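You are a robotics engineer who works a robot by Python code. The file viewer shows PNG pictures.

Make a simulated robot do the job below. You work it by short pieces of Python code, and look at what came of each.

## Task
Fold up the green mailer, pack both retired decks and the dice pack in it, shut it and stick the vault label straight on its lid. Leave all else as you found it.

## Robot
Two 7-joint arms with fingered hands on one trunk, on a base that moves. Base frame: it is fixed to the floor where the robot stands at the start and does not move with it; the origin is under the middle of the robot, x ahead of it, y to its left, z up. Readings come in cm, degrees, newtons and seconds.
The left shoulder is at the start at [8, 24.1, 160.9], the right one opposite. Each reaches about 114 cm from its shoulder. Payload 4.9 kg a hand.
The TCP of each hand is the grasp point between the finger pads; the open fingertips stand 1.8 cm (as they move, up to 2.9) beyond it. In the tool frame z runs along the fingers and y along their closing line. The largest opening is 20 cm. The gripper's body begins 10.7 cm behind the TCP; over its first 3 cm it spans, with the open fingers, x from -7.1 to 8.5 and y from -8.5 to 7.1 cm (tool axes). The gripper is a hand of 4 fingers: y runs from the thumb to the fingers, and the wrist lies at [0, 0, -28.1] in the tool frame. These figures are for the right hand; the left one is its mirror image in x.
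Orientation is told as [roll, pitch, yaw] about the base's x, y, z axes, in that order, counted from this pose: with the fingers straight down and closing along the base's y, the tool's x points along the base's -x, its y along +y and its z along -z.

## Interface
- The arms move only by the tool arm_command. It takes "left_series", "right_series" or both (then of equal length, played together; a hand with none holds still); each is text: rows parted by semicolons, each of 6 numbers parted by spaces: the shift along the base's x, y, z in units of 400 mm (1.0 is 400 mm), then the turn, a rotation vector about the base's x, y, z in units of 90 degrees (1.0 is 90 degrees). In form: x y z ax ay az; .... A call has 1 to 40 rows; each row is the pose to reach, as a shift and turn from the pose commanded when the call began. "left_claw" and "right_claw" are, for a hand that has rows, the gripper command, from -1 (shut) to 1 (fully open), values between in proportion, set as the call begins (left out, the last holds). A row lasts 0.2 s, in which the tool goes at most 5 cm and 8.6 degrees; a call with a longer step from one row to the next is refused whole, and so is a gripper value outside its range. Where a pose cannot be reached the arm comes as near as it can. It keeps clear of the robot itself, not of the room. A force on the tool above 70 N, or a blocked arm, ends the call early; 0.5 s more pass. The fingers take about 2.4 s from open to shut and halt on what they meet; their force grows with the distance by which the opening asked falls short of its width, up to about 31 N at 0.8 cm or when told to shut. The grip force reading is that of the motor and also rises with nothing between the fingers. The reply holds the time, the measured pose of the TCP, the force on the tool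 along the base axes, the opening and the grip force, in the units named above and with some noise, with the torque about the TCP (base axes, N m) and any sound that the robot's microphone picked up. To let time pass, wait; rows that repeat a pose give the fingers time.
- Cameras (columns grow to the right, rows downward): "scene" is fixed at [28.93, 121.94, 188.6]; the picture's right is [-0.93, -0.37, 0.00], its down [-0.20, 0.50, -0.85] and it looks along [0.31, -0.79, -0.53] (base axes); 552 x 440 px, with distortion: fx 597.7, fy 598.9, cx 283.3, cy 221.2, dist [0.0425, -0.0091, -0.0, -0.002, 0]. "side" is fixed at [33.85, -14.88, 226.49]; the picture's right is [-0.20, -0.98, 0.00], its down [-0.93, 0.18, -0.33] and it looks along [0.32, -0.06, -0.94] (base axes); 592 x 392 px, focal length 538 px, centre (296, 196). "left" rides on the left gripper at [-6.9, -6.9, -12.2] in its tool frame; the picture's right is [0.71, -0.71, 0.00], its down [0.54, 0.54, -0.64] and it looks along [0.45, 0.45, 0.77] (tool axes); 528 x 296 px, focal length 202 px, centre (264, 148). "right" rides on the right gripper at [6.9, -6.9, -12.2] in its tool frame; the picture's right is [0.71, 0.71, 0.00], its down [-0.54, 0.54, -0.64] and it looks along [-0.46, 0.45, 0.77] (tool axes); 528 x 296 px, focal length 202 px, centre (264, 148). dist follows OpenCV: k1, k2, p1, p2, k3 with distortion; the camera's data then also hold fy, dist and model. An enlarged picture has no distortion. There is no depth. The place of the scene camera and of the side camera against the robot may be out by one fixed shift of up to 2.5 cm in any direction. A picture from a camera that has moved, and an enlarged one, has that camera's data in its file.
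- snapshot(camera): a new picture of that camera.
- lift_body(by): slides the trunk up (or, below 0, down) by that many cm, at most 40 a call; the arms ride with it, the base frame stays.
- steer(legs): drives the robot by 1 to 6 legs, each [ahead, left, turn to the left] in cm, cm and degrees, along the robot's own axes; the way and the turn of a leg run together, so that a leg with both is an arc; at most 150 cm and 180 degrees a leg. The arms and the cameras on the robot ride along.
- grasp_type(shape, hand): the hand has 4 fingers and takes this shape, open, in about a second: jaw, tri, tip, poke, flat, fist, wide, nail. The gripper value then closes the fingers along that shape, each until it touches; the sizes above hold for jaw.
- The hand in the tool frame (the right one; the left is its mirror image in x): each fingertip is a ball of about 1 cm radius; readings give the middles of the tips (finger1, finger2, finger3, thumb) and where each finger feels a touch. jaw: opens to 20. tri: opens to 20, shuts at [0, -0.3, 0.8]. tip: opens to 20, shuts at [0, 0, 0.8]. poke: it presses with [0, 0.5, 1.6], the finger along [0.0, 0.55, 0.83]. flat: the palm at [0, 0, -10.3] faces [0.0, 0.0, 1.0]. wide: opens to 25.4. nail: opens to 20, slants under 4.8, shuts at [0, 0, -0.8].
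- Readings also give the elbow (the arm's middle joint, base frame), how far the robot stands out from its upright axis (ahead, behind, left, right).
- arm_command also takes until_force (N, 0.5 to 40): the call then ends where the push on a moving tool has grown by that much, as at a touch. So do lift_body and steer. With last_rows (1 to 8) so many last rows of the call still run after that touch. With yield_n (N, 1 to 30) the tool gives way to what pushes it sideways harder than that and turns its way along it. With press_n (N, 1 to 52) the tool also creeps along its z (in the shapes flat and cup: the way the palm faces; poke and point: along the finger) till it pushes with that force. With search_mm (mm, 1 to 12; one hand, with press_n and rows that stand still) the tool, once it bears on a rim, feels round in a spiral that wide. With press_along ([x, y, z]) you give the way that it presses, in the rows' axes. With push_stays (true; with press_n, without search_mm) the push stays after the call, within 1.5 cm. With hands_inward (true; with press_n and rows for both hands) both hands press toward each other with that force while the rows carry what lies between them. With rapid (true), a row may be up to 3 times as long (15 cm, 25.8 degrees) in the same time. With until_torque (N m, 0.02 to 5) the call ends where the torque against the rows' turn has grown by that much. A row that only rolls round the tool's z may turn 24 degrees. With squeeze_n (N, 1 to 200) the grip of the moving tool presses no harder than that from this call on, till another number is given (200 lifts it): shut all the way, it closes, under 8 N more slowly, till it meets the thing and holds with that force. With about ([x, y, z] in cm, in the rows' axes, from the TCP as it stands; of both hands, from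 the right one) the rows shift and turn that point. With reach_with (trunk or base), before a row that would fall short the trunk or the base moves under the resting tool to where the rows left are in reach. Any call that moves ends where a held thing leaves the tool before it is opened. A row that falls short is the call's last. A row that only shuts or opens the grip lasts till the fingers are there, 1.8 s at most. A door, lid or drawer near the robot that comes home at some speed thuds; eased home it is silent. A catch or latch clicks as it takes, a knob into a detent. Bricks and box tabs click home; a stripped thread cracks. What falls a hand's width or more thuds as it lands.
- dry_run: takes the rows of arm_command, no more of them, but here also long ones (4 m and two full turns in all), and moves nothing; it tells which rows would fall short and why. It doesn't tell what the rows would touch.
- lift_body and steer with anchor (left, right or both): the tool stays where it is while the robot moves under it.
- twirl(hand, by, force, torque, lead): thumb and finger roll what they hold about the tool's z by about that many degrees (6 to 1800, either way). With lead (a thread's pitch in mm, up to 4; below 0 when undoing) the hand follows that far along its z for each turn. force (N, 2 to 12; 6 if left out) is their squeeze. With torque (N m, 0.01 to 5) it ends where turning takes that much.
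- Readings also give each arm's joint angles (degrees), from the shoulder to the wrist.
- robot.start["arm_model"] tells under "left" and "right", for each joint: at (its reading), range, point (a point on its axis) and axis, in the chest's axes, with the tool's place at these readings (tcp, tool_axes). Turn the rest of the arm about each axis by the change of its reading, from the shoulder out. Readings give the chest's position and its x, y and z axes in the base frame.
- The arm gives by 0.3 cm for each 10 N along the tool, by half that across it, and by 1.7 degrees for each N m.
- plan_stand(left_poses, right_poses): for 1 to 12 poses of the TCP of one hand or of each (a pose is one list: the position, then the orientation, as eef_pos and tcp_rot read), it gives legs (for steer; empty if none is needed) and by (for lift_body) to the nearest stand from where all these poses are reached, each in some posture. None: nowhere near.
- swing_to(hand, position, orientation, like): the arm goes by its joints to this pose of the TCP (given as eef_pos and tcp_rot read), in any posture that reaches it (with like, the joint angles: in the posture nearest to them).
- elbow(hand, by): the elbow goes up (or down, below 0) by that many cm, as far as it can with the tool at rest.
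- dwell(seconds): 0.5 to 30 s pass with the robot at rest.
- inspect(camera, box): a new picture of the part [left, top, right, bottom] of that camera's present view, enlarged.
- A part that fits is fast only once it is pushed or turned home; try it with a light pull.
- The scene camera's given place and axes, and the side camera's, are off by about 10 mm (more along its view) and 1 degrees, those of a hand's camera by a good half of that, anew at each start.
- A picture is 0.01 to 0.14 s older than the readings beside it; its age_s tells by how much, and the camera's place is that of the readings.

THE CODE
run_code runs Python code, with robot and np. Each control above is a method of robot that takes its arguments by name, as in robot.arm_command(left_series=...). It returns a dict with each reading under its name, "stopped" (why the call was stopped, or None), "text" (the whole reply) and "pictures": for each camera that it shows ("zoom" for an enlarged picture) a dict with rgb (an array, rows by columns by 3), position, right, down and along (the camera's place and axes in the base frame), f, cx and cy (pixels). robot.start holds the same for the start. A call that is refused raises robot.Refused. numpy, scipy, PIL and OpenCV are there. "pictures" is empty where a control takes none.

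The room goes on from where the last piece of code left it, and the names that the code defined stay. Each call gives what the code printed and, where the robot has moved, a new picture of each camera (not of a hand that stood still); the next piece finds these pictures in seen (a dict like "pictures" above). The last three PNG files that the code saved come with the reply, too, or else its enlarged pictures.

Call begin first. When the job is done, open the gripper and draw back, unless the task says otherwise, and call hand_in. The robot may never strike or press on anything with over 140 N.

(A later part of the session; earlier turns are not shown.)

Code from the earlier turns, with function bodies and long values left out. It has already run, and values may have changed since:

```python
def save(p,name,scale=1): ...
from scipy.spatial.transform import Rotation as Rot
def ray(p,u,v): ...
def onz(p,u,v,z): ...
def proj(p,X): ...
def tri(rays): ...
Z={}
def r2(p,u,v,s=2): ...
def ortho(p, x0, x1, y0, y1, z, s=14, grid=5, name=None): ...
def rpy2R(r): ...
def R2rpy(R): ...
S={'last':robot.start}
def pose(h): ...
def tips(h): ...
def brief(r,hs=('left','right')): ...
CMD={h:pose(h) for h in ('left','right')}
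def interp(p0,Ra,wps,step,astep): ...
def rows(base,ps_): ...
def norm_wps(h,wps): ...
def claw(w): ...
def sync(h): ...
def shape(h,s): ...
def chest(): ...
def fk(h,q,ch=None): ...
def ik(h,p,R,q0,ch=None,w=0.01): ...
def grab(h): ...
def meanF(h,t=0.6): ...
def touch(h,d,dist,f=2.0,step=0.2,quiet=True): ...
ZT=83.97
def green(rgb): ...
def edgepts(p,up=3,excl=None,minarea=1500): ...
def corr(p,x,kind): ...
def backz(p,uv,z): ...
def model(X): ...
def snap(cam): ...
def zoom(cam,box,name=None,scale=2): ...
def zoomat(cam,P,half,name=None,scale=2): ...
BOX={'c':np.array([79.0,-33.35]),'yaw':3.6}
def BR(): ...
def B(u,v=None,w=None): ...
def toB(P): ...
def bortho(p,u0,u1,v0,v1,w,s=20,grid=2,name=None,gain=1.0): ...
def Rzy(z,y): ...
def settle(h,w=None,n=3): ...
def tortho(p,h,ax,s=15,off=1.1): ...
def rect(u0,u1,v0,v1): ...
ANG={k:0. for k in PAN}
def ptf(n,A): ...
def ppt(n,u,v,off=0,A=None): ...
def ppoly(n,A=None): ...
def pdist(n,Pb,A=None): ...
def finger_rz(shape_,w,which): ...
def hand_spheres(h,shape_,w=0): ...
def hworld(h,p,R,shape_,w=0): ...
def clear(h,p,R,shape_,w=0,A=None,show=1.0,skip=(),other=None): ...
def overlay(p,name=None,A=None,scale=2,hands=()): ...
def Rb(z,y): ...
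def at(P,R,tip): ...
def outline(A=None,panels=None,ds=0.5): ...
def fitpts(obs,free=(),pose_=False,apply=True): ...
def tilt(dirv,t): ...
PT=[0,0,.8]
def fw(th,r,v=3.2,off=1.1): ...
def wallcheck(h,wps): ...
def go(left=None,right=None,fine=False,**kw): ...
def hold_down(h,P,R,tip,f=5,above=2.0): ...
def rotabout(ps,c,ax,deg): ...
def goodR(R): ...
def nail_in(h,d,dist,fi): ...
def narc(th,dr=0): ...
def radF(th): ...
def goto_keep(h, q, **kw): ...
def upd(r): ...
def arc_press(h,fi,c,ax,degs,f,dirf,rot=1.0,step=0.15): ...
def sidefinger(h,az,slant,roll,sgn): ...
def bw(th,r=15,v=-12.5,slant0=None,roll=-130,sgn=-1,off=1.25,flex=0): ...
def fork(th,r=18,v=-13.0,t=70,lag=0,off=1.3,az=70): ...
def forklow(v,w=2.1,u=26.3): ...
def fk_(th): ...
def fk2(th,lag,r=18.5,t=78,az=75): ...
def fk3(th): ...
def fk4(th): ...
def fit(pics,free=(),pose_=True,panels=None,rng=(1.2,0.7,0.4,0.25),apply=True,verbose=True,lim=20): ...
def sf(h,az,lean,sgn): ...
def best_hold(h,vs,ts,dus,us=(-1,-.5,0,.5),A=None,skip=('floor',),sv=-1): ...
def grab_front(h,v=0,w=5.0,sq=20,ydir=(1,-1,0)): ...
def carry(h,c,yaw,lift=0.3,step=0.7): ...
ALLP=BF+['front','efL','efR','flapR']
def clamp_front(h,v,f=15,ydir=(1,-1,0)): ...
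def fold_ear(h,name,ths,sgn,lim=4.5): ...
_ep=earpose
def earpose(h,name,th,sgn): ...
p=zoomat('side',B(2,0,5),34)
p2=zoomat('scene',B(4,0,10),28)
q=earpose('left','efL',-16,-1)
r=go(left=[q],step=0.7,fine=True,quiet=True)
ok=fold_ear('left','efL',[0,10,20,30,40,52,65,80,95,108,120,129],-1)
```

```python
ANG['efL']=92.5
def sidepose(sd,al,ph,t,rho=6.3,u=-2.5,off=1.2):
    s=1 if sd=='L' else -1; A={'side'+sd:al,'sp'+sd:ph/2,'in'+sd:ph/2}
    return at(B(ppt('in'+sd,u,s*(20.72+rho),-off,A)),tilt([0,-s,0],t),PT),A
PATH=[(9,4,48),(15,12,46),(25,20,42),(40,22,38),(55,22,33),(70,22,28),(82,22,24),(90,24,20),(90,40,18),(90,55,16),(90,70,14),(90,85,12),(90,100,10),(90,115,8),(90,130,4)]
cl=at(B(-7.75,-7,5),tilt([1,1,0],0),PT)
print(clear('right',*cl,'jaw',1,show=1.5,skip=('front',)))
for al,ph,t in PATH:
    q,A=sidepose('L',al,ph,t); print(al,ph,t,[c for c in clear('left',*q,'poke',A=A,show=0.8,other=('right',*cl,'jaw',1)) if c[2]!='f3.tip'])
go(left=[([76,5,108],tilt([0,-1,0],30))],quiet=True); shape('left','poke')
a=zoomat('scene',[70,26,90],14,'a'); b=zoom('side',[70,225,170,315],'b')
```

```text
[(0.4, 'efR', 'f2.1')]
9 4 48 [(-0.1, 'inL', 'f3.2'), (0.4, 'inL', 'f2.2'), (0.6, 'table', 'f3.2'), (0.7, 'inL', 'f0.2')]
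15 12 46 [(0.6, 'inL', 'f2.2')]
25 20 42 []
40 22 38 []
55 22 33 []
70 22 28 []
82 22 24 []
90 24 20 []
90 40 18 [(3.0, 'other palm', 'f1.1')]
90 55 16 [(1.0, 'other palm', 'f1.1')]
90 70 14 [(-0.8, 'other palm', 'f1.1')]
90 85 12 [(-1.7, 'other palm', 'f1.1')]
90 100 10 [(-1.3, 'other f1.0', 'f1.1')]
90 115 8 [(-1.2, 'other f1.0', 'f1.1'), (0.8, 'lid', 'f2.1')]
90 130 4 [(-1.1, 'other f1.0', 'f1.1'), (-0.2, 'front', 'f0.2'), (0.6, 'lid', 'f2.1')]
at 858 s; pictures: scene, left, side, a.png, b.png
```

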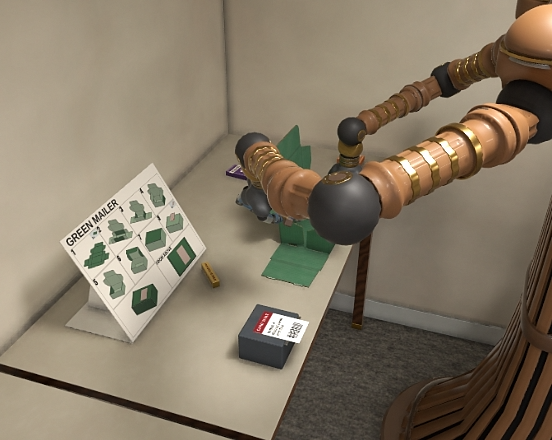

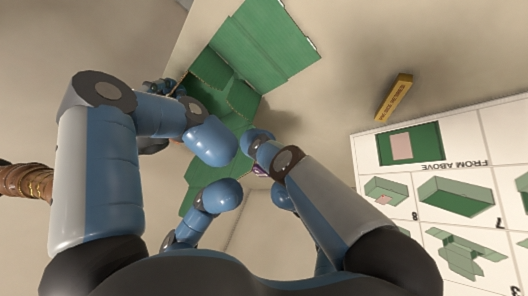

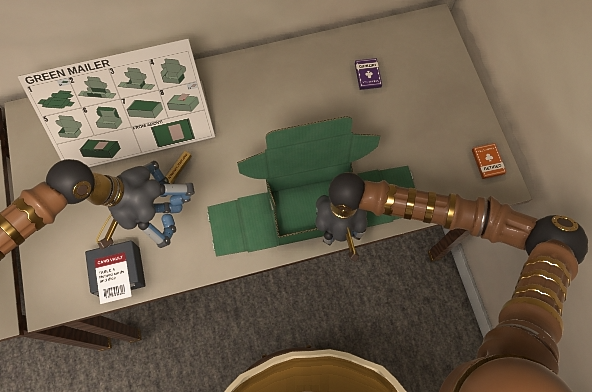

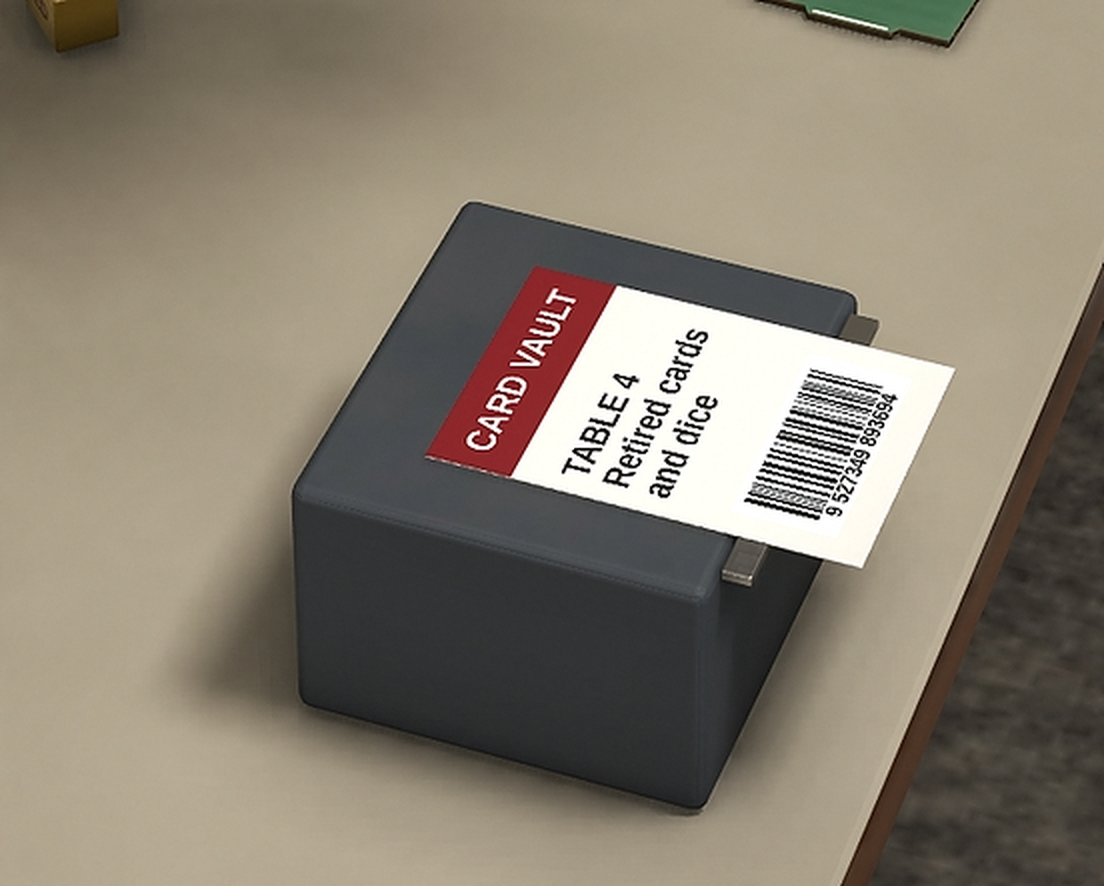

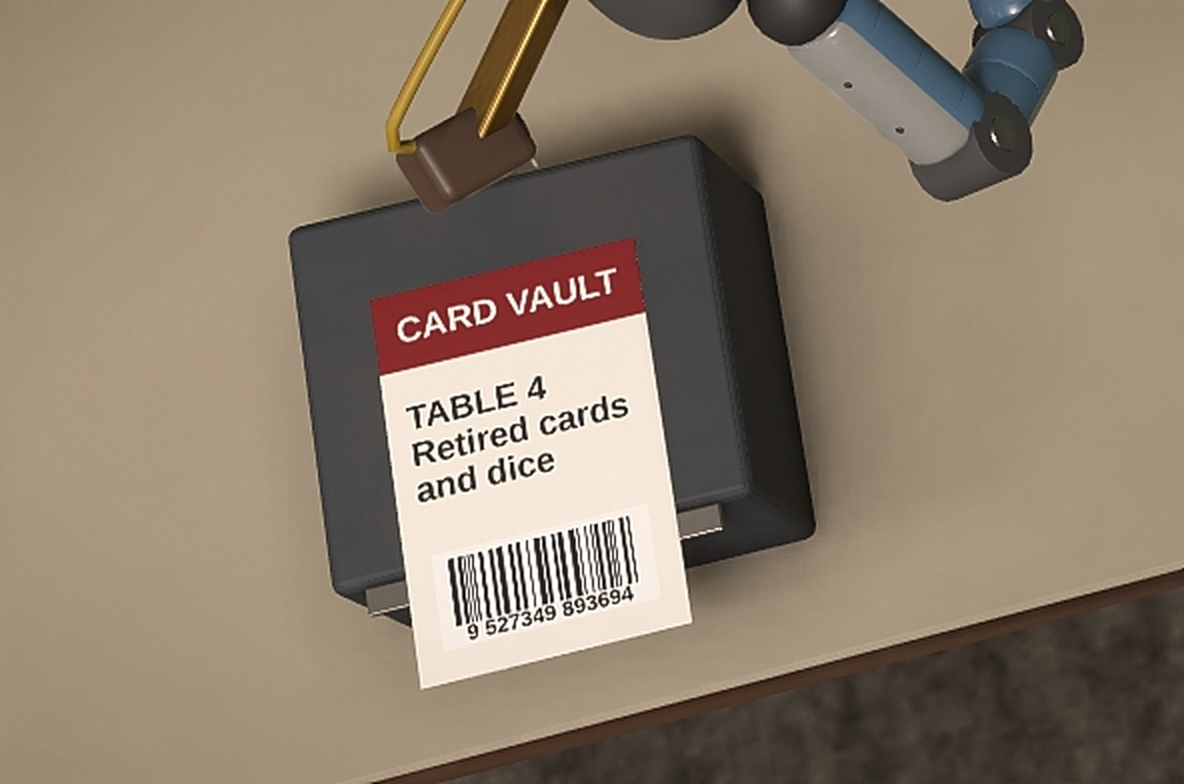

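```python
LAB=[]
for a_,b_ in (((535,266),(635,238)),((426,457),(371,299)),((863,568),(421,689)),((955,368),(692,622)),((470,203),(695,137)),((856,296),(745,490)),((712,595),(333,588))):
    P,e=tri([r2(Z['a'],*a_),r2(Z['b'],*b_)]); print(P,round(e[0],2)); LAB.append(P)
PATH=[(9,4,48),(15,12,46),(25,20,43),(40,22,40),(55,22,38),(70,22,36),(82,22,36),(90,24,36),(90,40,36),(90,55,36),(90,70,36),(90,85,36),(90,100,36)]
for al,ph,t in PATH[6:]:
    q,A=sidepose('L',al,ph,t); print(al,ph,t,[c for c in clear('left',*q,'poke',A=A,show=0.8,other=('right',*cl,'jaw',1)) if c[2]!='f3.tip'])
sync('right'); settle('right',4); go(right=[CMD['right'][0]+[0,0,5]],quiet=True)
go(right=[B(-7.8,-6.6,10.8)],quiet=True,fine=True); r=go(right=[B(-7.8,-6.6,6.3)],step=0.7,until_force=4); assert not r.get('stopped')
r=go(right=[(None,None)],rw=0,squeeze_n=30,hold=4,quiet=True)
carry('right',BOX['c']+[0.5,-3],BOX['yaw'])
G0=CMD['right']; PV=B(0,-14,0); PAX=BR()@[1,0,0]
r=go(right=[rotabout(G0,PV,PAX,7)],step=0.4,astep=1,hold=2)
zoomat('scene',B(0,18,3),20,'a'); zoom('left',[140,0,380,170],'b');
```

```text
[72.63 21.43 91.58] 0.04
[72.28 29.05 91.58] 0.0
[60.83 28.52 91.62] 0.03
[61.22 20.89 91.61] 0.05
[75.38 19.49 91.31] 0.02
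[64.66 19.08 91.42] 0.01
[64.03 30.72 91.56] 0.11
82 22 36 []
90 24 36 []
90 40 36 []
90 55 36 []
90 70 36 [(2.8, 'other palm', 'f1.1')]
90 85 36 [(1.8, 'other palm', 'f1.1')]
90 100 36 [(1.2, 'other palm', 'f1.1')]
R [ 69.02 -35.54  90.41] [ -0.1  -0.3 -43.7] F [0.5, 0.8, 0.7] w 4.13 gf 0.1 el [ 47. -70. 125.]
    right joints allow a turn about the tool's z of: [190.0, -210.0]
R [ 69.47 -38.57  90.38] [ -0.1  -0.2 -43.7] F [-0.5, 0.5, 0.2] w 0.78 gf 30.0 el [ 45. -72. 127.]
    right_touch: [[0.5, 0.12, 0.63], [0.15, 0.63, 0.7], [-0.56, -0.11, 0.72], [-0.2, -0.5, 0.57]] | right joints allow a turn about the tool's z of: [200.0, -210.0]
R [ 69.52 -39.5   91.27] [  4.9   4.8 -43.4] F [-0.4, 0.6, 0.3] w 0.78 gf 30.7 el [ 42. -73. 126.]
    left_mean force: [-0.31, 0.04, -0.05] | right_mean force: [0.2, -0.46, 0.04] | right_touch: [[0.52, 0.12, 0.7], [0.02, 0.67, 0.78], [-0.56, -0.13, 0.68], [-0.17, -0.63, 0.56]] | right joints allow a turn about the tool's z of: [200.0, -200.0]
at 872 s; pictures: scene, right, side, a.png, b.png
```

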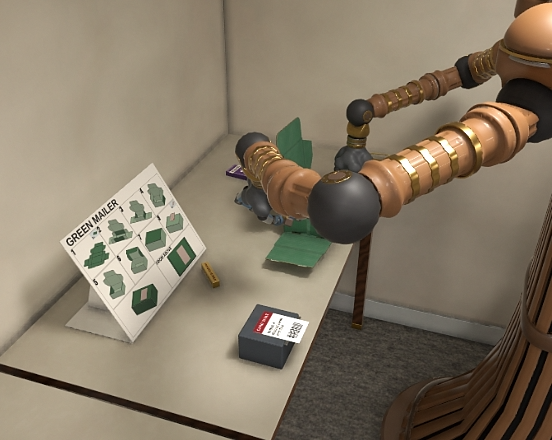

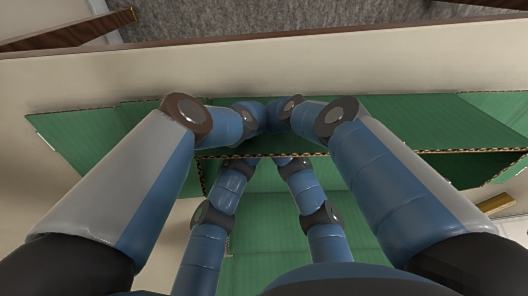

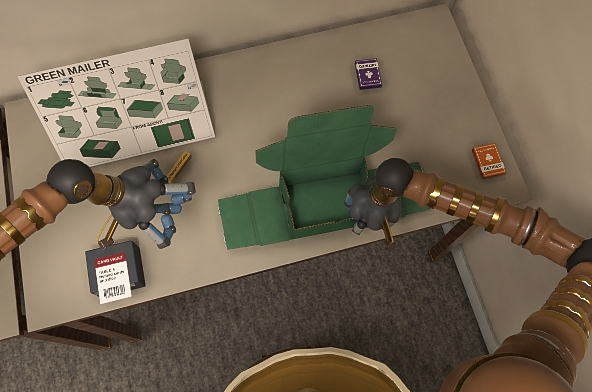

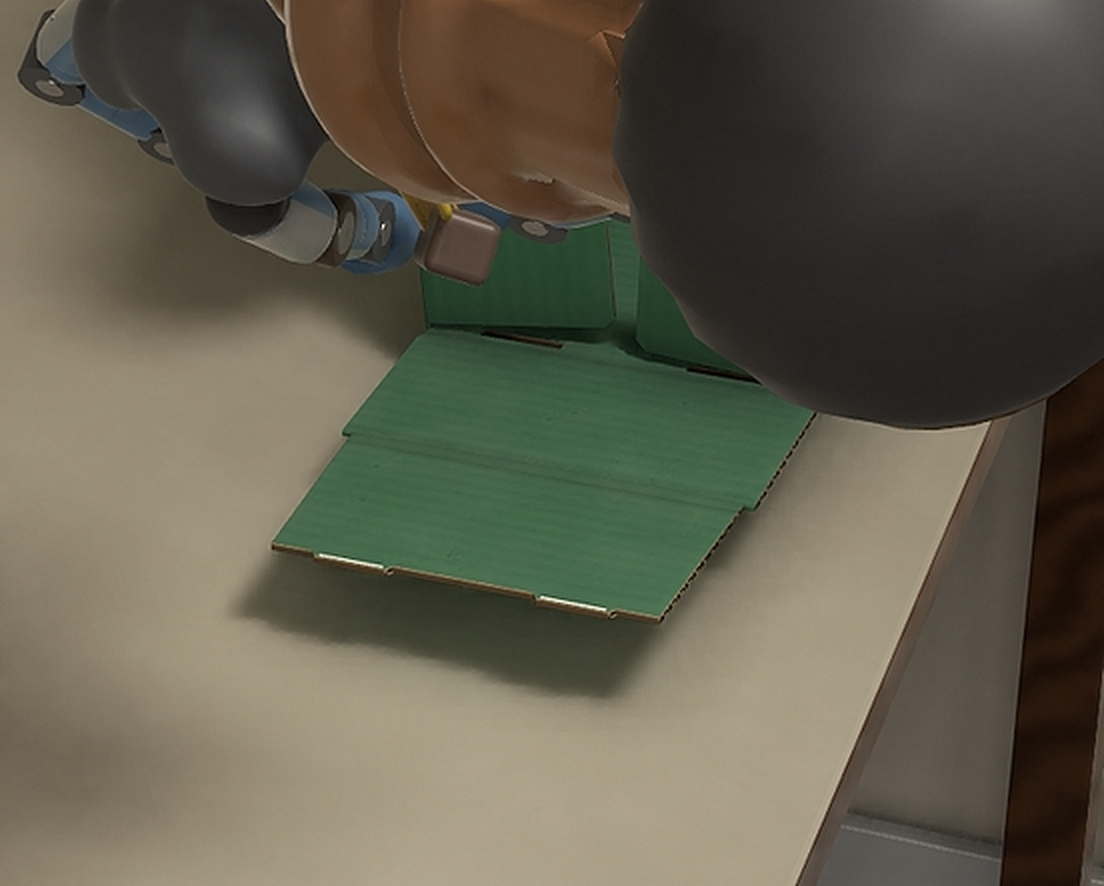

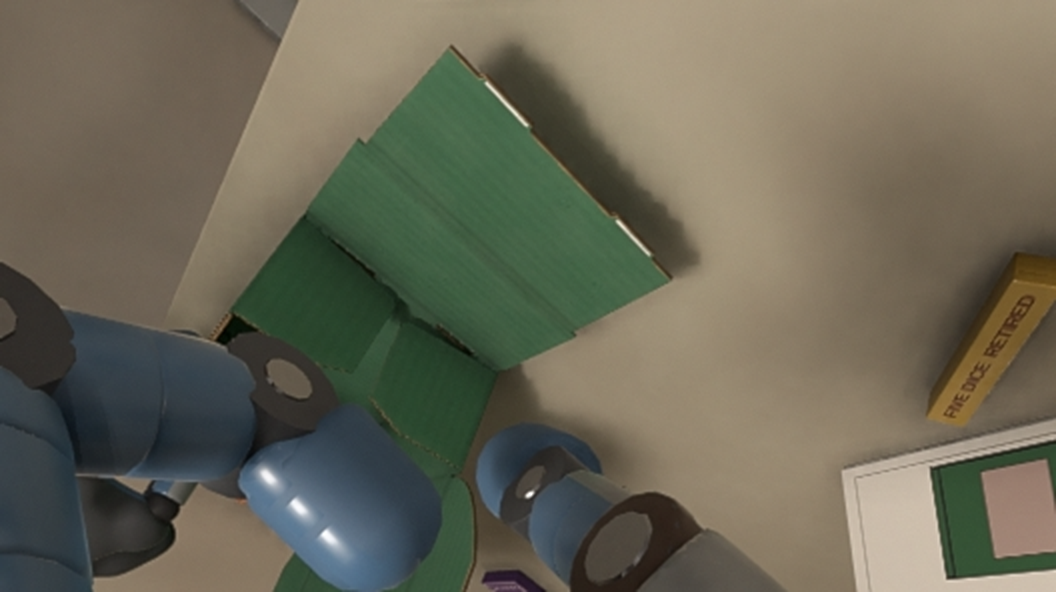

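```python
E_=[]
for a_,b_ in (((272,546),(671,279)),((662,619),(452,46))):
    P,e=tri([r2(Z['a'],*a_),r2(Z['b'],*b_)]); print(toB(P),round(e[0],2)); E_.append(toB(P))
wedge=E_[1][2]+(E_[0][2]-E_[1][2])*0.33; vedge=E_[1][1]+(E_[0][1]-E_[1][1])*0.33; print(wedge,vedge)
wt=max(1.75,wedge-1.9); assert wedge-wt>1.55
Rp=tilt([0,-1,0],47); qa=at(B(-2.5,vedge+2.2,wt),Rp,PT); qb=at(B(-2.5,27.0,wt),Rp,PT)
P,r_,lab=hworld('left',*qa,'poke'); print('dispenser gap',min(np.linalg.norm(np.maximum(np.maximum([64,19,84]-P,P-[75.5,31,91.6]),0),axis=1)-r_),'table gap',(P[:,2]-r_).min()-ZT)
go(left=[(qa[0]+[0,0,8],Rp),qa[0]+[0,0,1.2]],fine=True,quiet=True,step=2); go(left=[qa],step=0.5,fine=True,quiet=True); print(toB(tips('left')))
r=go(left=[qb],step=0.4,until_force=3); assert not r.get('stopped')
r=go(right=[G0],step=0.4,astep=1,quiet=True)
r=go(right=[(None,None)],hold=6,press_n=18,press_along=[0,0,-1],push_stays=True)
ANG['sideL']=9;ANG['spL']=2;ANG['inL']=2
p=zoomat('side',B(2,0,5),34); p2=zoomat('scene',B(4,0,10),28)
fit([p,p2],free=('back','lid','front','sideL'),rng=(1,.6,.4,.3),panels=['inL','inR','lid','tuck','flapL','flapR','front','sideL','sideR']); overlay(p,'a');
```

```text
[ 6.82 28.15  3.64] 0.04
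[-7.37 27.97  4.22] 0.09
4.031990787354486 28.02909779603646
dispenser gap 2.862164864592863 table gap 0.9819907873544764
[[-5.88 33.44  5.34]
 [-2.51 31.14  7.94]
 [ 0.89 33.54  5.35]
 [-2.5  30.13  2.17]]
L [74.01 -4.18 86.58] [  46.8    0.2 -179.1] F [0.1, 0.4, -0.1] w 0.01 gf 0.2 el [ 44.  41. 121.]
    right_touch: [[0.46, 0.13, 0.77], [0.1, 0.57, 0.74], [-0.59, -0.18, 0.71], [-0.17, -0.64, 0.7]] | left joints allow a turn about the tool's z of: [100.0, -280.0]
R [ 69.58 -38.39  90.13] [  0.1  -0.3 -43.8] F [-1.5, 0.1, 17.0] w 0.79 gf 30.0 el [ 45. -71. 126.]
    left_mean force: [0.06, -0.02, -0.38] | left_touch: [-, -, -, [-0.01, 0.76, 0.27]] | right_mean force: [-0.56, -0.26, 14.52] | right_still pressing with: 18 | right_touch: [[0.55, -0.03, 0.62], [0.0, 0.56, 0.55], [-0.68, -0.03, 0.7], [-0.17, -0.56, 0.63]] | right joints allow a turn about the tool's z of: [200.0, -210.0]
fit c [ 77.12 -31.75] yaw 0.68 {'back': 85.0, 'lid': -0.1, 'front': 90.3, 'sideL': 6.9} n 629 med 0.049 {'lid': 18, 'tuck': 118, 'flapR': 82, 'flapL': 80, 'inL': 47, 'sideR': 16, 'front': 143, 'sideL': 71, 'inR': 54}
at 885 s; pictures: scene, right, left, side, a.png
```

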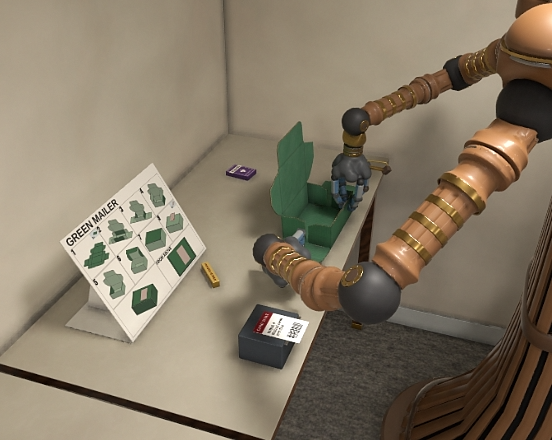

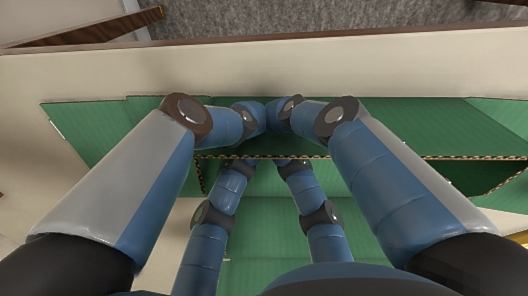

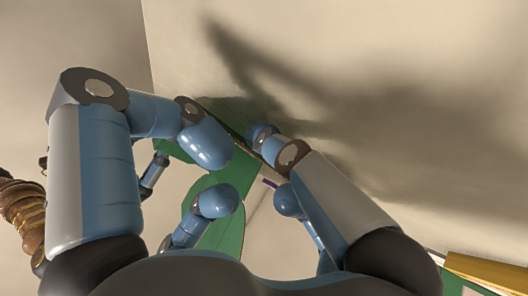

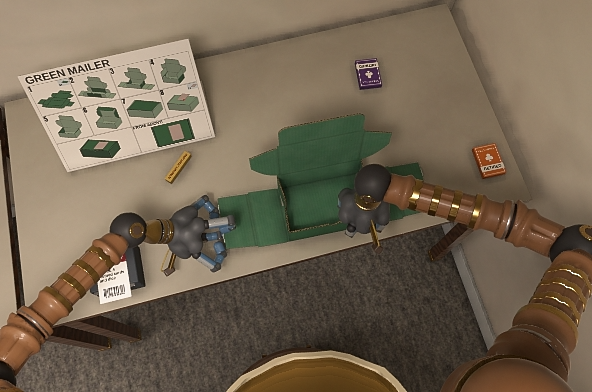

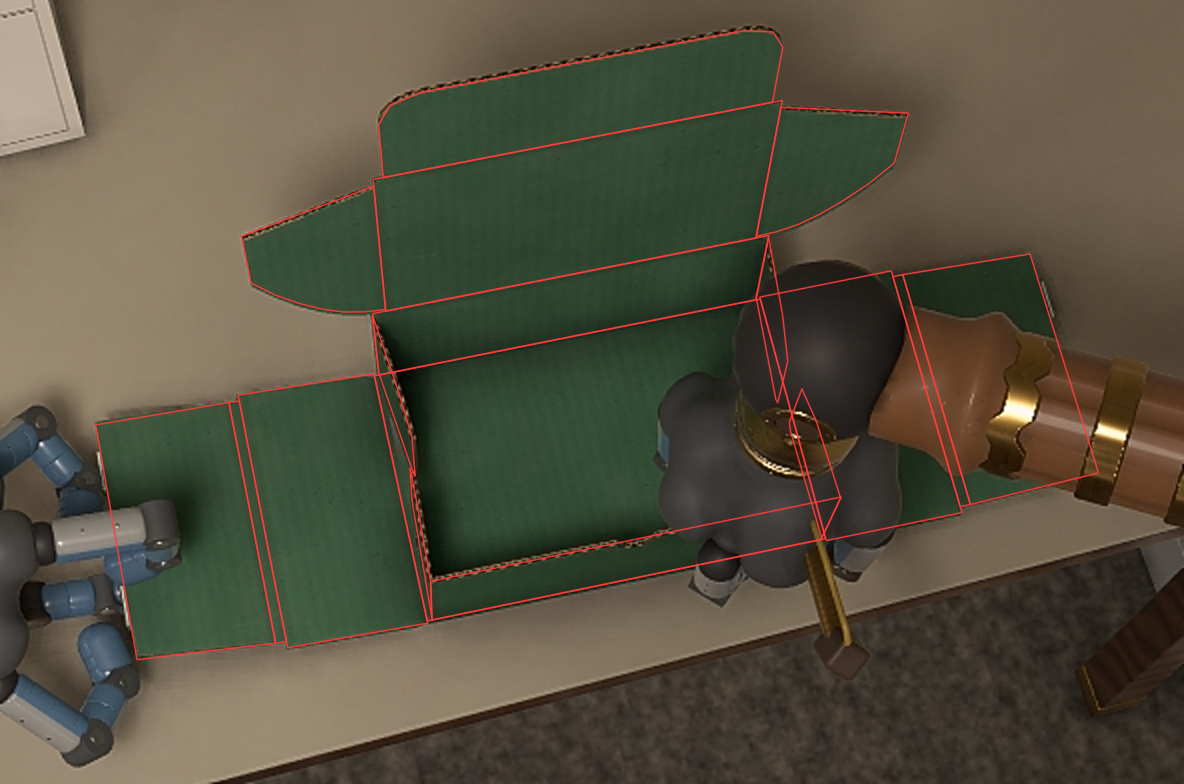

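```python
def run_side(h,sd,path,lim=5):
    for al,ph,t in path:
        q,A=sidepose(sd,al,ph,t)
        r=go(**{h:[q]},step=0.6,astep=2,until_force=lim,quiet=True)
        F=BR().T@meanF(h,0.6); print(al,ph,F,S['last'].get(h+'_touch'))
        if r.get('stopped') or np.linalg.norm(F)>lim or not S['last'].get(h+'_touch'): return False
    return True
ok=run_side('left','L',[(13,8,46),(19,14,45),(28,18,43),(38,20,41),(48,20,39),(58,20,38),(68,20,36),(78,20,36),(86,20,36)])
A={'sideL':86,'spL':10,'inL':10}
overlay(zoomat('side',B(0,10,7),16),'a',A=A); overlay(zoom('right',[300,60,528,260]),'b',A=A);
```

```text
13 8 [ 0.26 -0.19 -0.57] [None, None, None, [0.02, 0.62, 0.55]]
19 14 [-0.02  0.1  -0.9 ] [None, None, None, [-0.04, 0.89, 0.57]]
28 18 [ 0.14  0.24 -0.81] [None, None, None, [-0.04, 0.9, 0.69]]
38 20 [-0.06  0.51 -0.67] [None, None, None, [0.03, 0.86, 0.85]]
48 20 [0.14 0.76 0.21] [None, None, None, [0.0, 0.85, 1.05]]
58 20 [-0.28  0.99 -0.33] [None, None, None, [0.01, 0.9, 1.02]]
68 20 [ 0.44  0.83 -0.11] [None, None, None, [-0.06, 0.75, 1.26]]
78 20 [ 0.3   0.44 -0.27] [None, None, None, [0.03, 0.63, 1.42]]
86 20 [0.01 0.55 0.61] [None, None, None, [0.0, 0.66, 1.54]]
at 904 s; pictures: scene, left, side, a.png, b.png
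```

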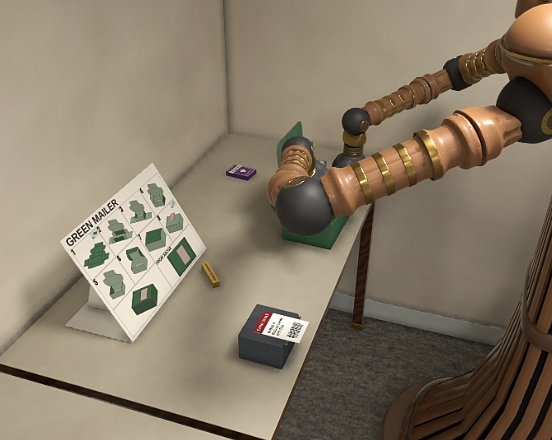

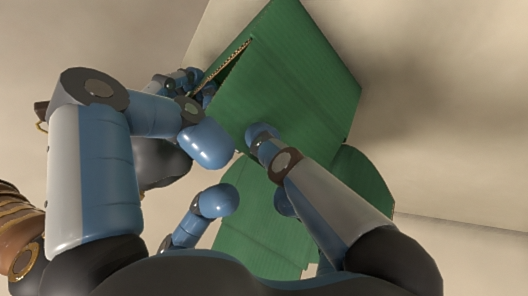

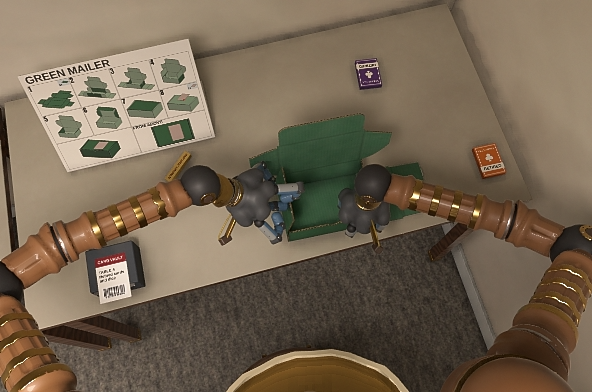

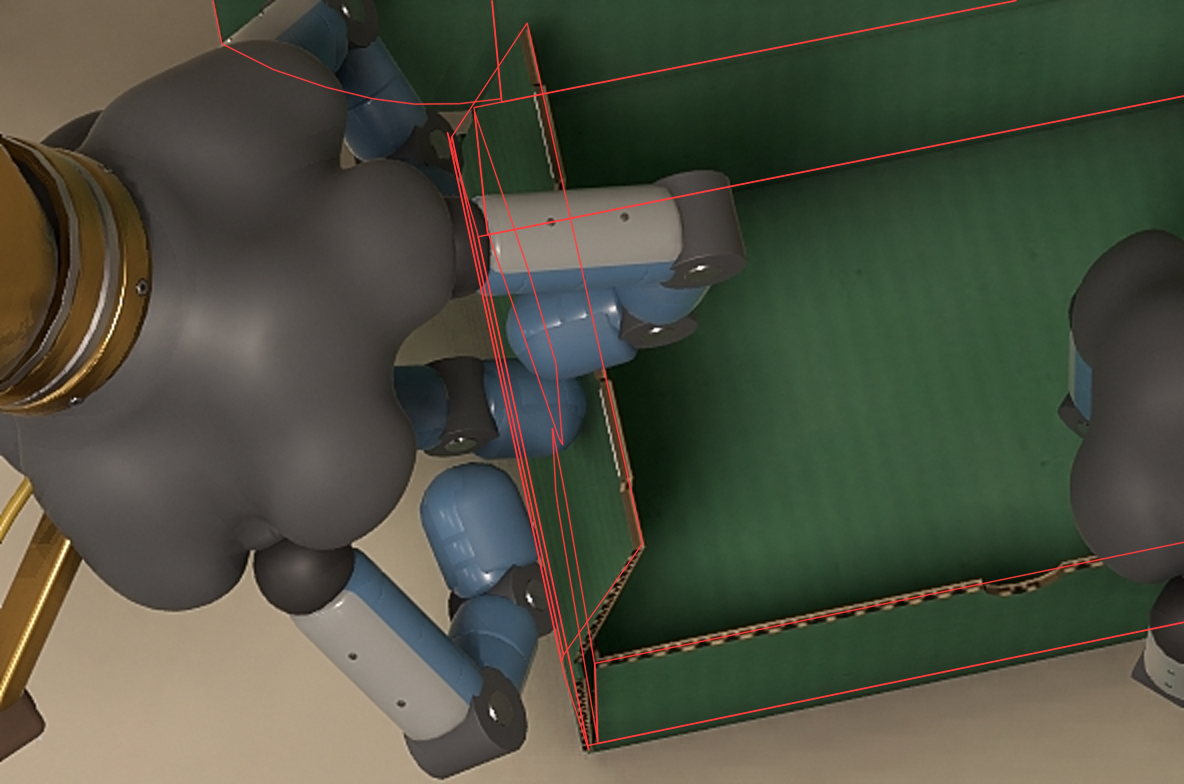

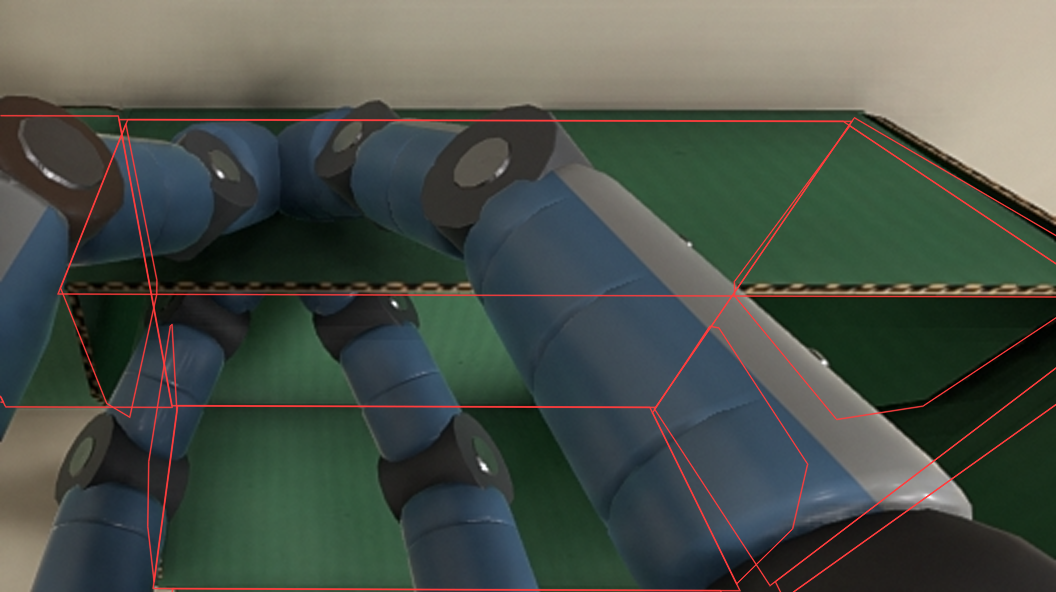

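```python
ok=run_side('left','L',[(90,24,36),(90,36,36),(90,48,36),(90,60,36)])
overlay(zoomat('side',B(-2,10,7),14),'a',A={'sideL':90,'spL':30,'inL':30})
if ok: ok=run_side('left','L',[(90,72,36),(90,84,36),(90,94,36),(90,103,35)])
A={'sideL':90,'spL':51,'inL':52}
overlay(zoomat('side',B(-2,10,7),14),'b',A=A); overlay(zoom('left',[170,0,400,200]),'c',A=A);
```

```text
90 24 [ 0.1   1.37 -0.08] [None, None, None, [-0.23, 0.09, 1.76]]
90 36 [-0.05  0.93  1.58] [None, None, None, [0.21, -0.33, 1.98]]
90 48 [0.08 1.26 0.5 ] [None, None, None, [-0.23, -0.11, 1.96]]
90 60 [0.15 1.08 1.37] [None, None, None, [0.0, -0.17, 1.92]]
90 72 [0.37 0.4  1.18] [None, None, None, [0.07, -0.08, 1.9]]
90 84 [0.09 0.58 0.78] [None, None, None, [-0.44, -0.15, 1.96]]
90 94 [ 0.02 -0.06  1.48] [None, None, None, [0.38, -0.3, 1.84]]
90 103 [-0.71 -0.18  1.91] [None, None, None, [-0.01, -0.8, 1.51]]
at 917 s; pictures: scene, left, side, a.png, b.png, c.png
```

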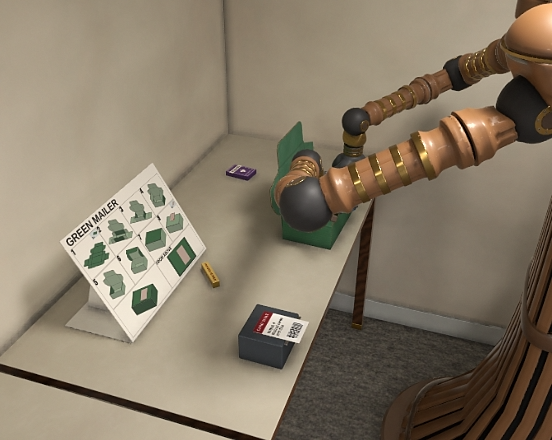

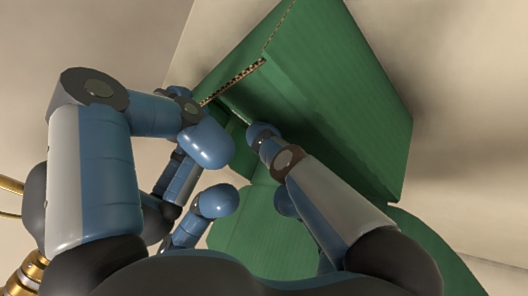

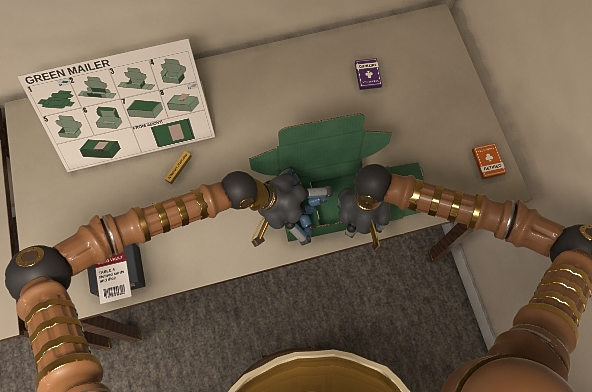

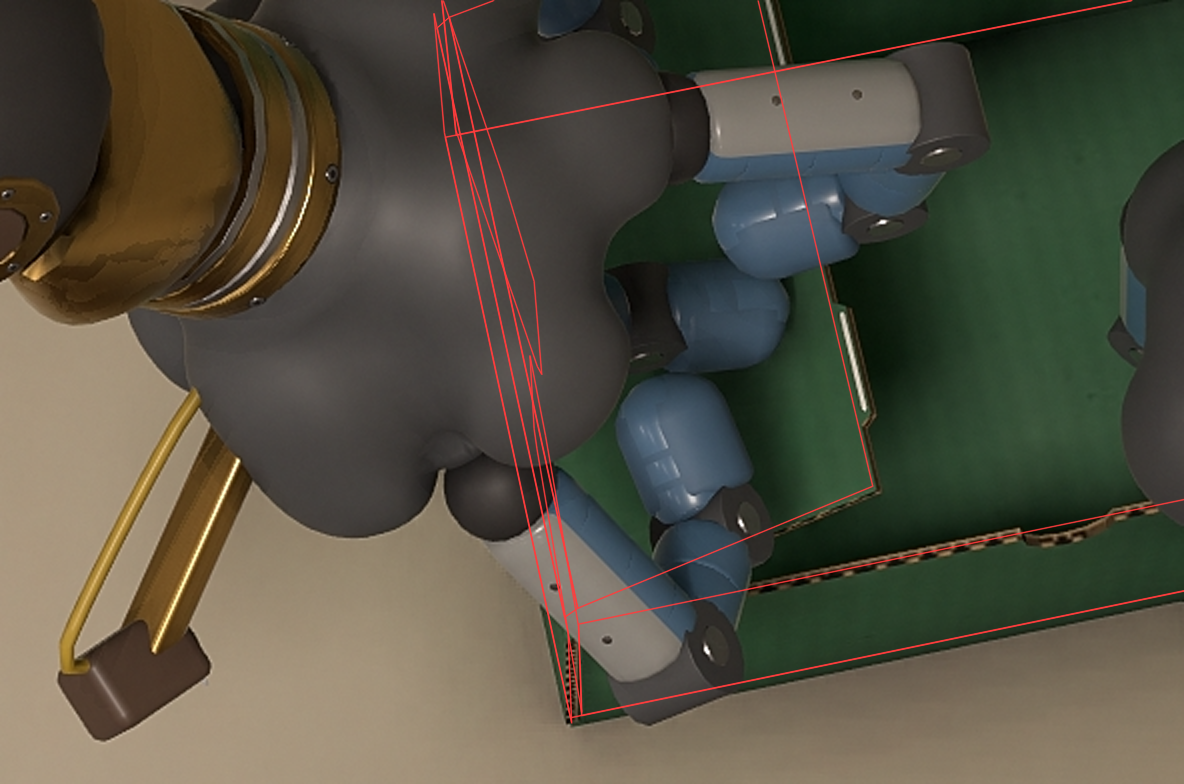

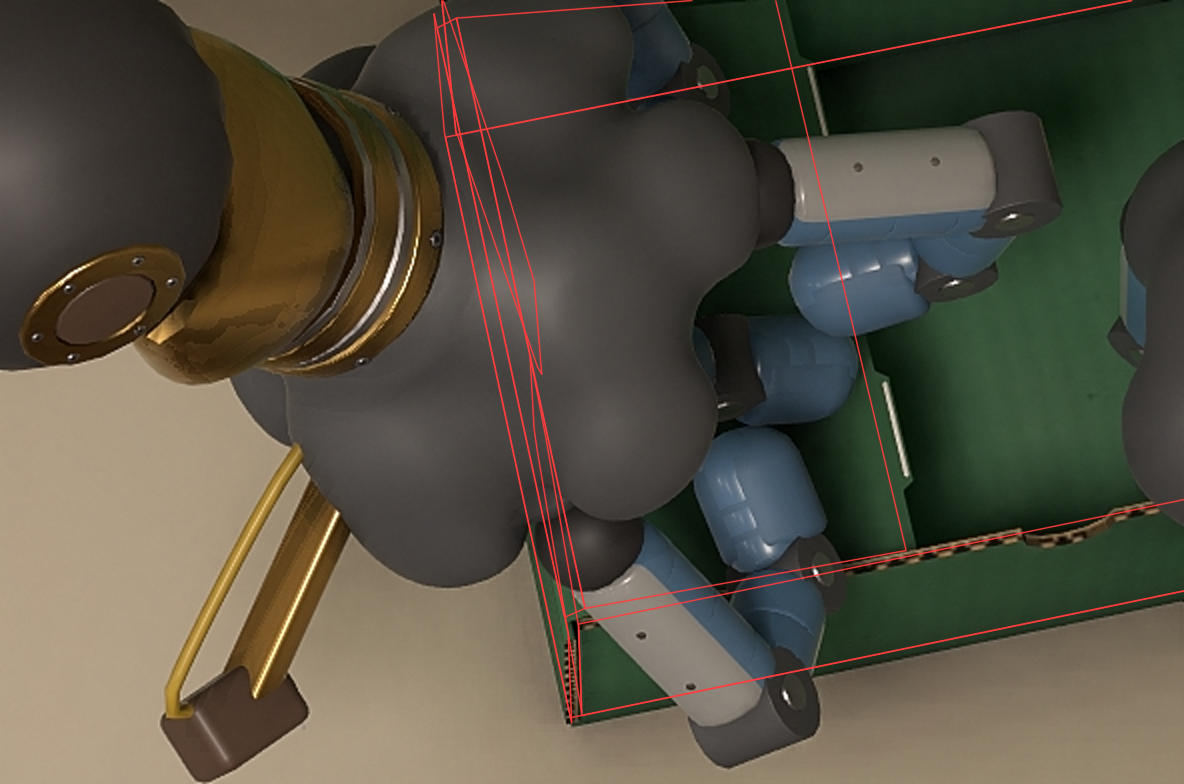

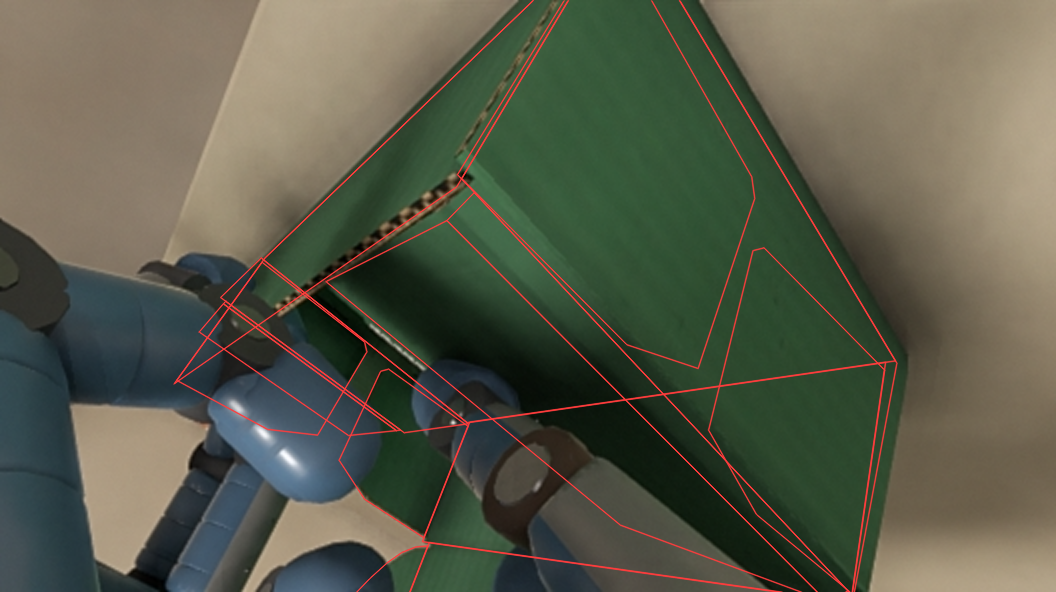

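```python
r=go(left=[sidepose('L',al,ph,36)[0] for al,ph in ((88,92),(83,80),(76,68),(68,56),(60,46),(52,36))],step=0.7,astep=2,until_force=5)
go(left=[CMD['left'][0]+BR()@[0,5,4]],quiet=True)
ANG.update(sideL=62,spL=25,inL=25)
zoomat('side',B(0,13,8),15,'a'); zoom('left',[170,0,420,200],'b');
overlay(Z['a'],'a'); overlay(Z['b'],'b');
```

```text
L [ 74.41 -12.86  98.03] [  36.1    0.4 -179.5] F [0.1, -0.2, -0.1] w 0.01 gf 0.1 el [ 55.  39. 131.]
    right_still pressing with: 18 | right_touch: [[0.52, -0.09, 0.66], [0.07, 0.55, 0.63], [-0.64, -0.01, 0.75], [-0.07, -0.61, 0.63]] | left joints allow a turn about the tool's z of: [140.0, -210.0]
at 926 s; pictures: scene, left, side, a.png, b.png
```

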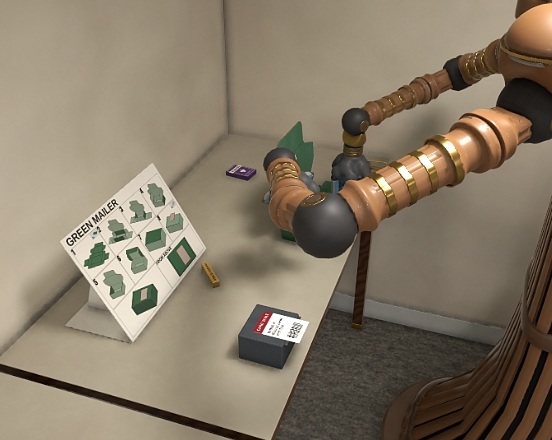

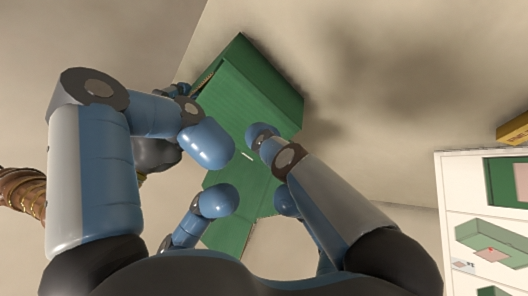

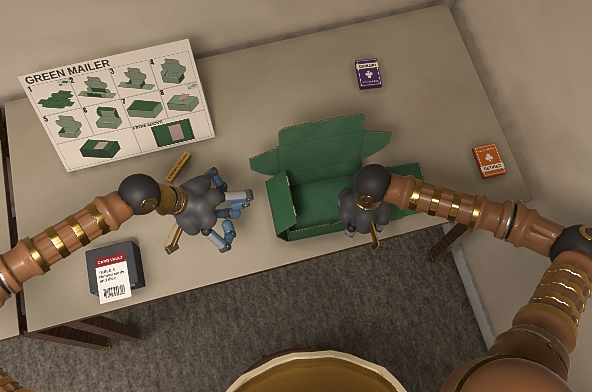

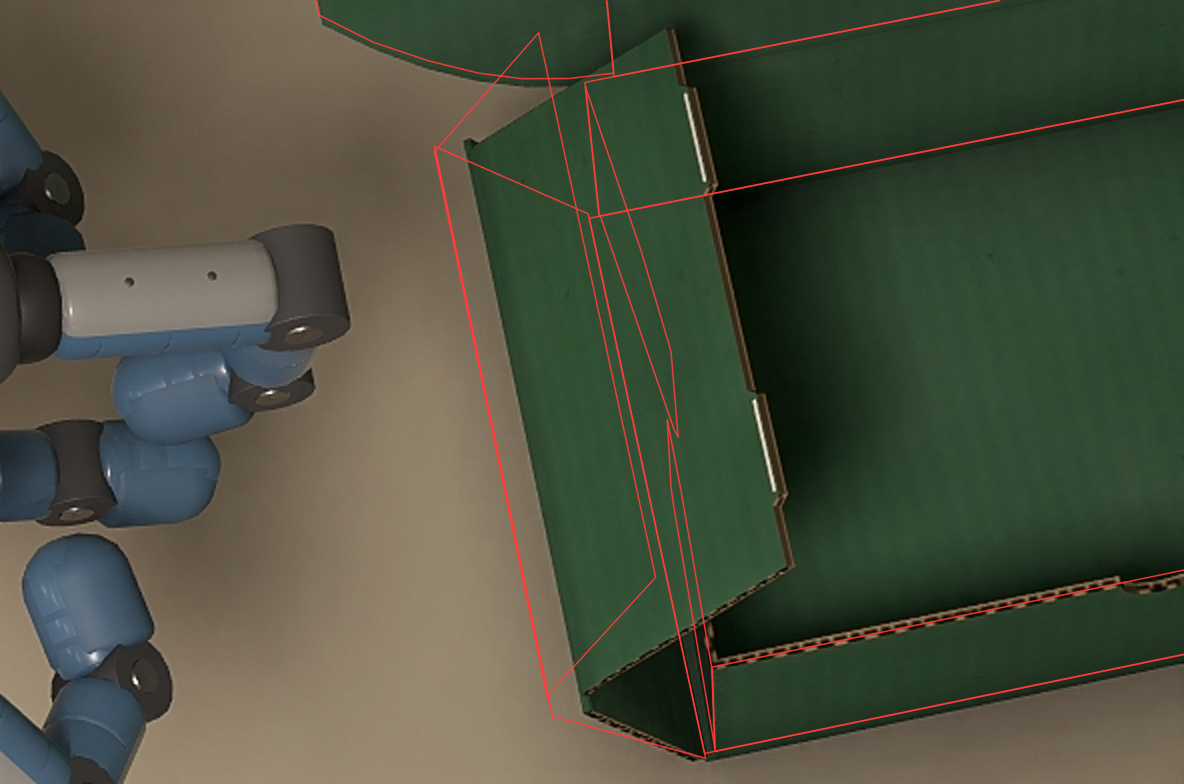

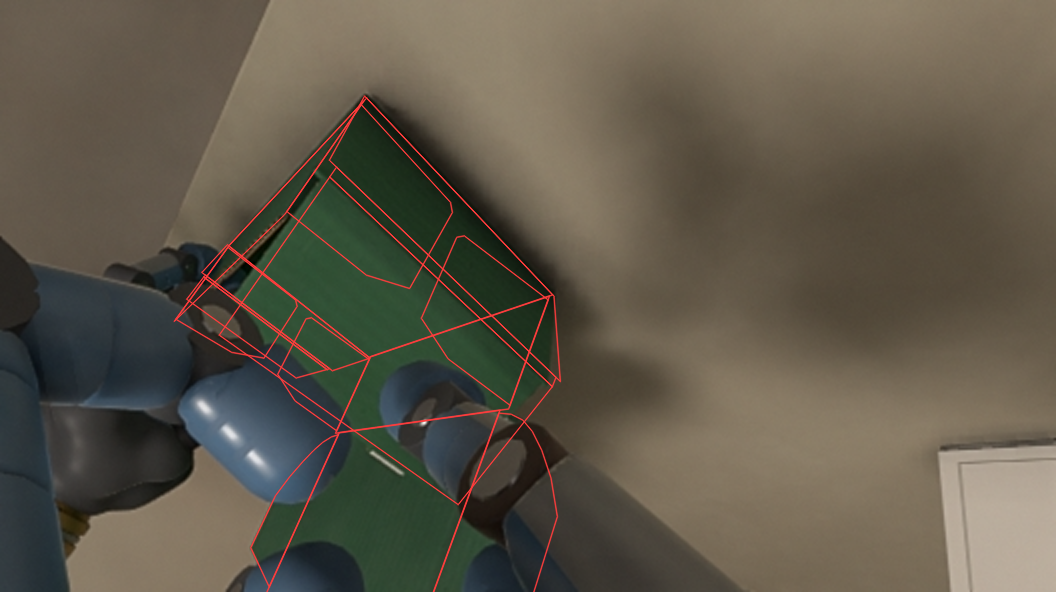

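```python
fitpts([(Z['a'],'inL',(7.15,28.65),(672,29)),(Z['a'],'inL',(-7.15,28.65),(791,568)),(Z['a'],'sideL',(7.83,20.1),(469,141)),(Z['a'],'sideL',(-7.83,20.1),(588,711))],free=('sideL','inL'))
def book(h,sd,al,ph,wo,rho,u0=-0.2,off=1.17,gap=0):
    s=1 if sd=='L' else -1; A={'side'+sd:al,'sp'+sd:ph/2,'in'+sd:ph/2}
    Po=ppt('side'+sd,u0,s*(11.88+wo),-off-gap,A); Pi=ppt('in'+sd,u0,s*(20.72+rho),-off-gap,A)
    d=Pi-Po; D=np.linalg.norm(d); t=np.degrees(np.arctan2(d[2],-s*d[1]))
    R=Rot.from_rotvec(BR()@[1,0,0]*np.radians(-s*t)).as_matrix()@tilt([1,-s,0],0)
    return at(B((Po+Pi)/2),R,PT),2*(D/np.sqrt(2)-1),A,t
BK=[(68,66,6,6),(78,70,6,6),(90,78,6,6),(90,92,5.8,6),(90,105,5.5,6),(90,118,5,6),(90,130,4.5,6),(90,141,4,6),(90,151,3.5,6),(90,160,3,6),(90,168,2.7,6),(90,175,2.4,6),(90,180,2.3,6)]
for b in BK:
    q,w,A,t=book('left','L',*b); c=clear('left',*q,'jaw',w,A=A,show=0.7,other=('right',*pose('right'),'jaw',1))
    print(b,'w %.1f t %.0f'%(w,t),[x for x in c if not(x[2].endswith('tip') and x[1] in('inL','sideL'))])
q,w,A,t=book('left','L',*BK[0],gap=0.5); st=(q[0]-q[1][:,2]*6,q[1]); print(st[0]-28*q[1][:,2],w)
print(robot.dry_run(left_series=rows(CMD['left'],[st]+[book('left','L',*b)[0] for b in BK]))['text'])
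```

```text
fit c [ 77.12 -31.75] yaw 0.68 {'sideL': 68.4, 'inL': 39.8} res [-0.   -0.12  0.03 -0.12 -0.12 -0.17 -0.11 -0.15]
(68, 66, 6, 6) w 10.8 t 66 []
(78, 70, 6, 6) w 10.7 t 53 []
(90, 78, 6, 6) w 10.5 t 35 [(0.3, 'efL', 'f3.tip'), (0.6, 'ebL', 'f2.tip')]
(90, 92, 5.8, 6) w 10.1 t 26 [(0.3, 'efL', 'f3.tip'), (0.6, 'ebL', 'f2.tip')]
(90, 105, 5.5, 6) w 9.6 t 19 [(0.3, 'efL', 'f3.tip'), (0.6, 'ebL', 'f2.tip')]
(90, 118, 5, 6) w 9.0 t 13 [(0.4, 'efL', 'f3.tip'), (0.7, 'ebL', 'f2.tip')]
(90, 130, 4.5, 6) w 8.1 t 8 [(0.4, 'efL', 'f3.tip'), (0.7, 'ebL', 'f2.tip')]
(90, 141, 4, 6) w 7.1 t 4 [(0.4, 'efL', 'f3.tip')]
(90, 151, 3.5, 6) w 6.1 t 2 [(0.4, 'efL', 'f3.tip')]
(90, 160, 3, 6) w 5.0 t 1 [(0.4, 'efL', 'f3.tip')]
(90, 168, 2.7, 6) w 3.9 t -1 [(0.4, 'efL', 'f3.tip')]
(90, 175, 2.4, 6) w 2.9 t -0 [(0.1, 'ebL', 'f1.tip'), (0.4, 'efL', 'f3.tip'), (0.5, 'efL', 'f0.tip')]
(90, 180, 2.3, 6) w 2.2 t -2 [(-0.4, 'ebL', 'f1.tip'), (-0.0, 'efL', 'f0.tip'), (0.5, 'efL', 'f3.tip')]
[ 76.37  13.95 107.28] 11.516112957995688
every row is in reach
left fingertips at the last pose, as now bent (base frame): [[74.5, -22.6, 91.1], [79.3, -22.6, 91.1], [79.2, -17.7, 91.2], [76.8, -20.0, 86.5]]
at 926 s; pictures: scene, side
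```

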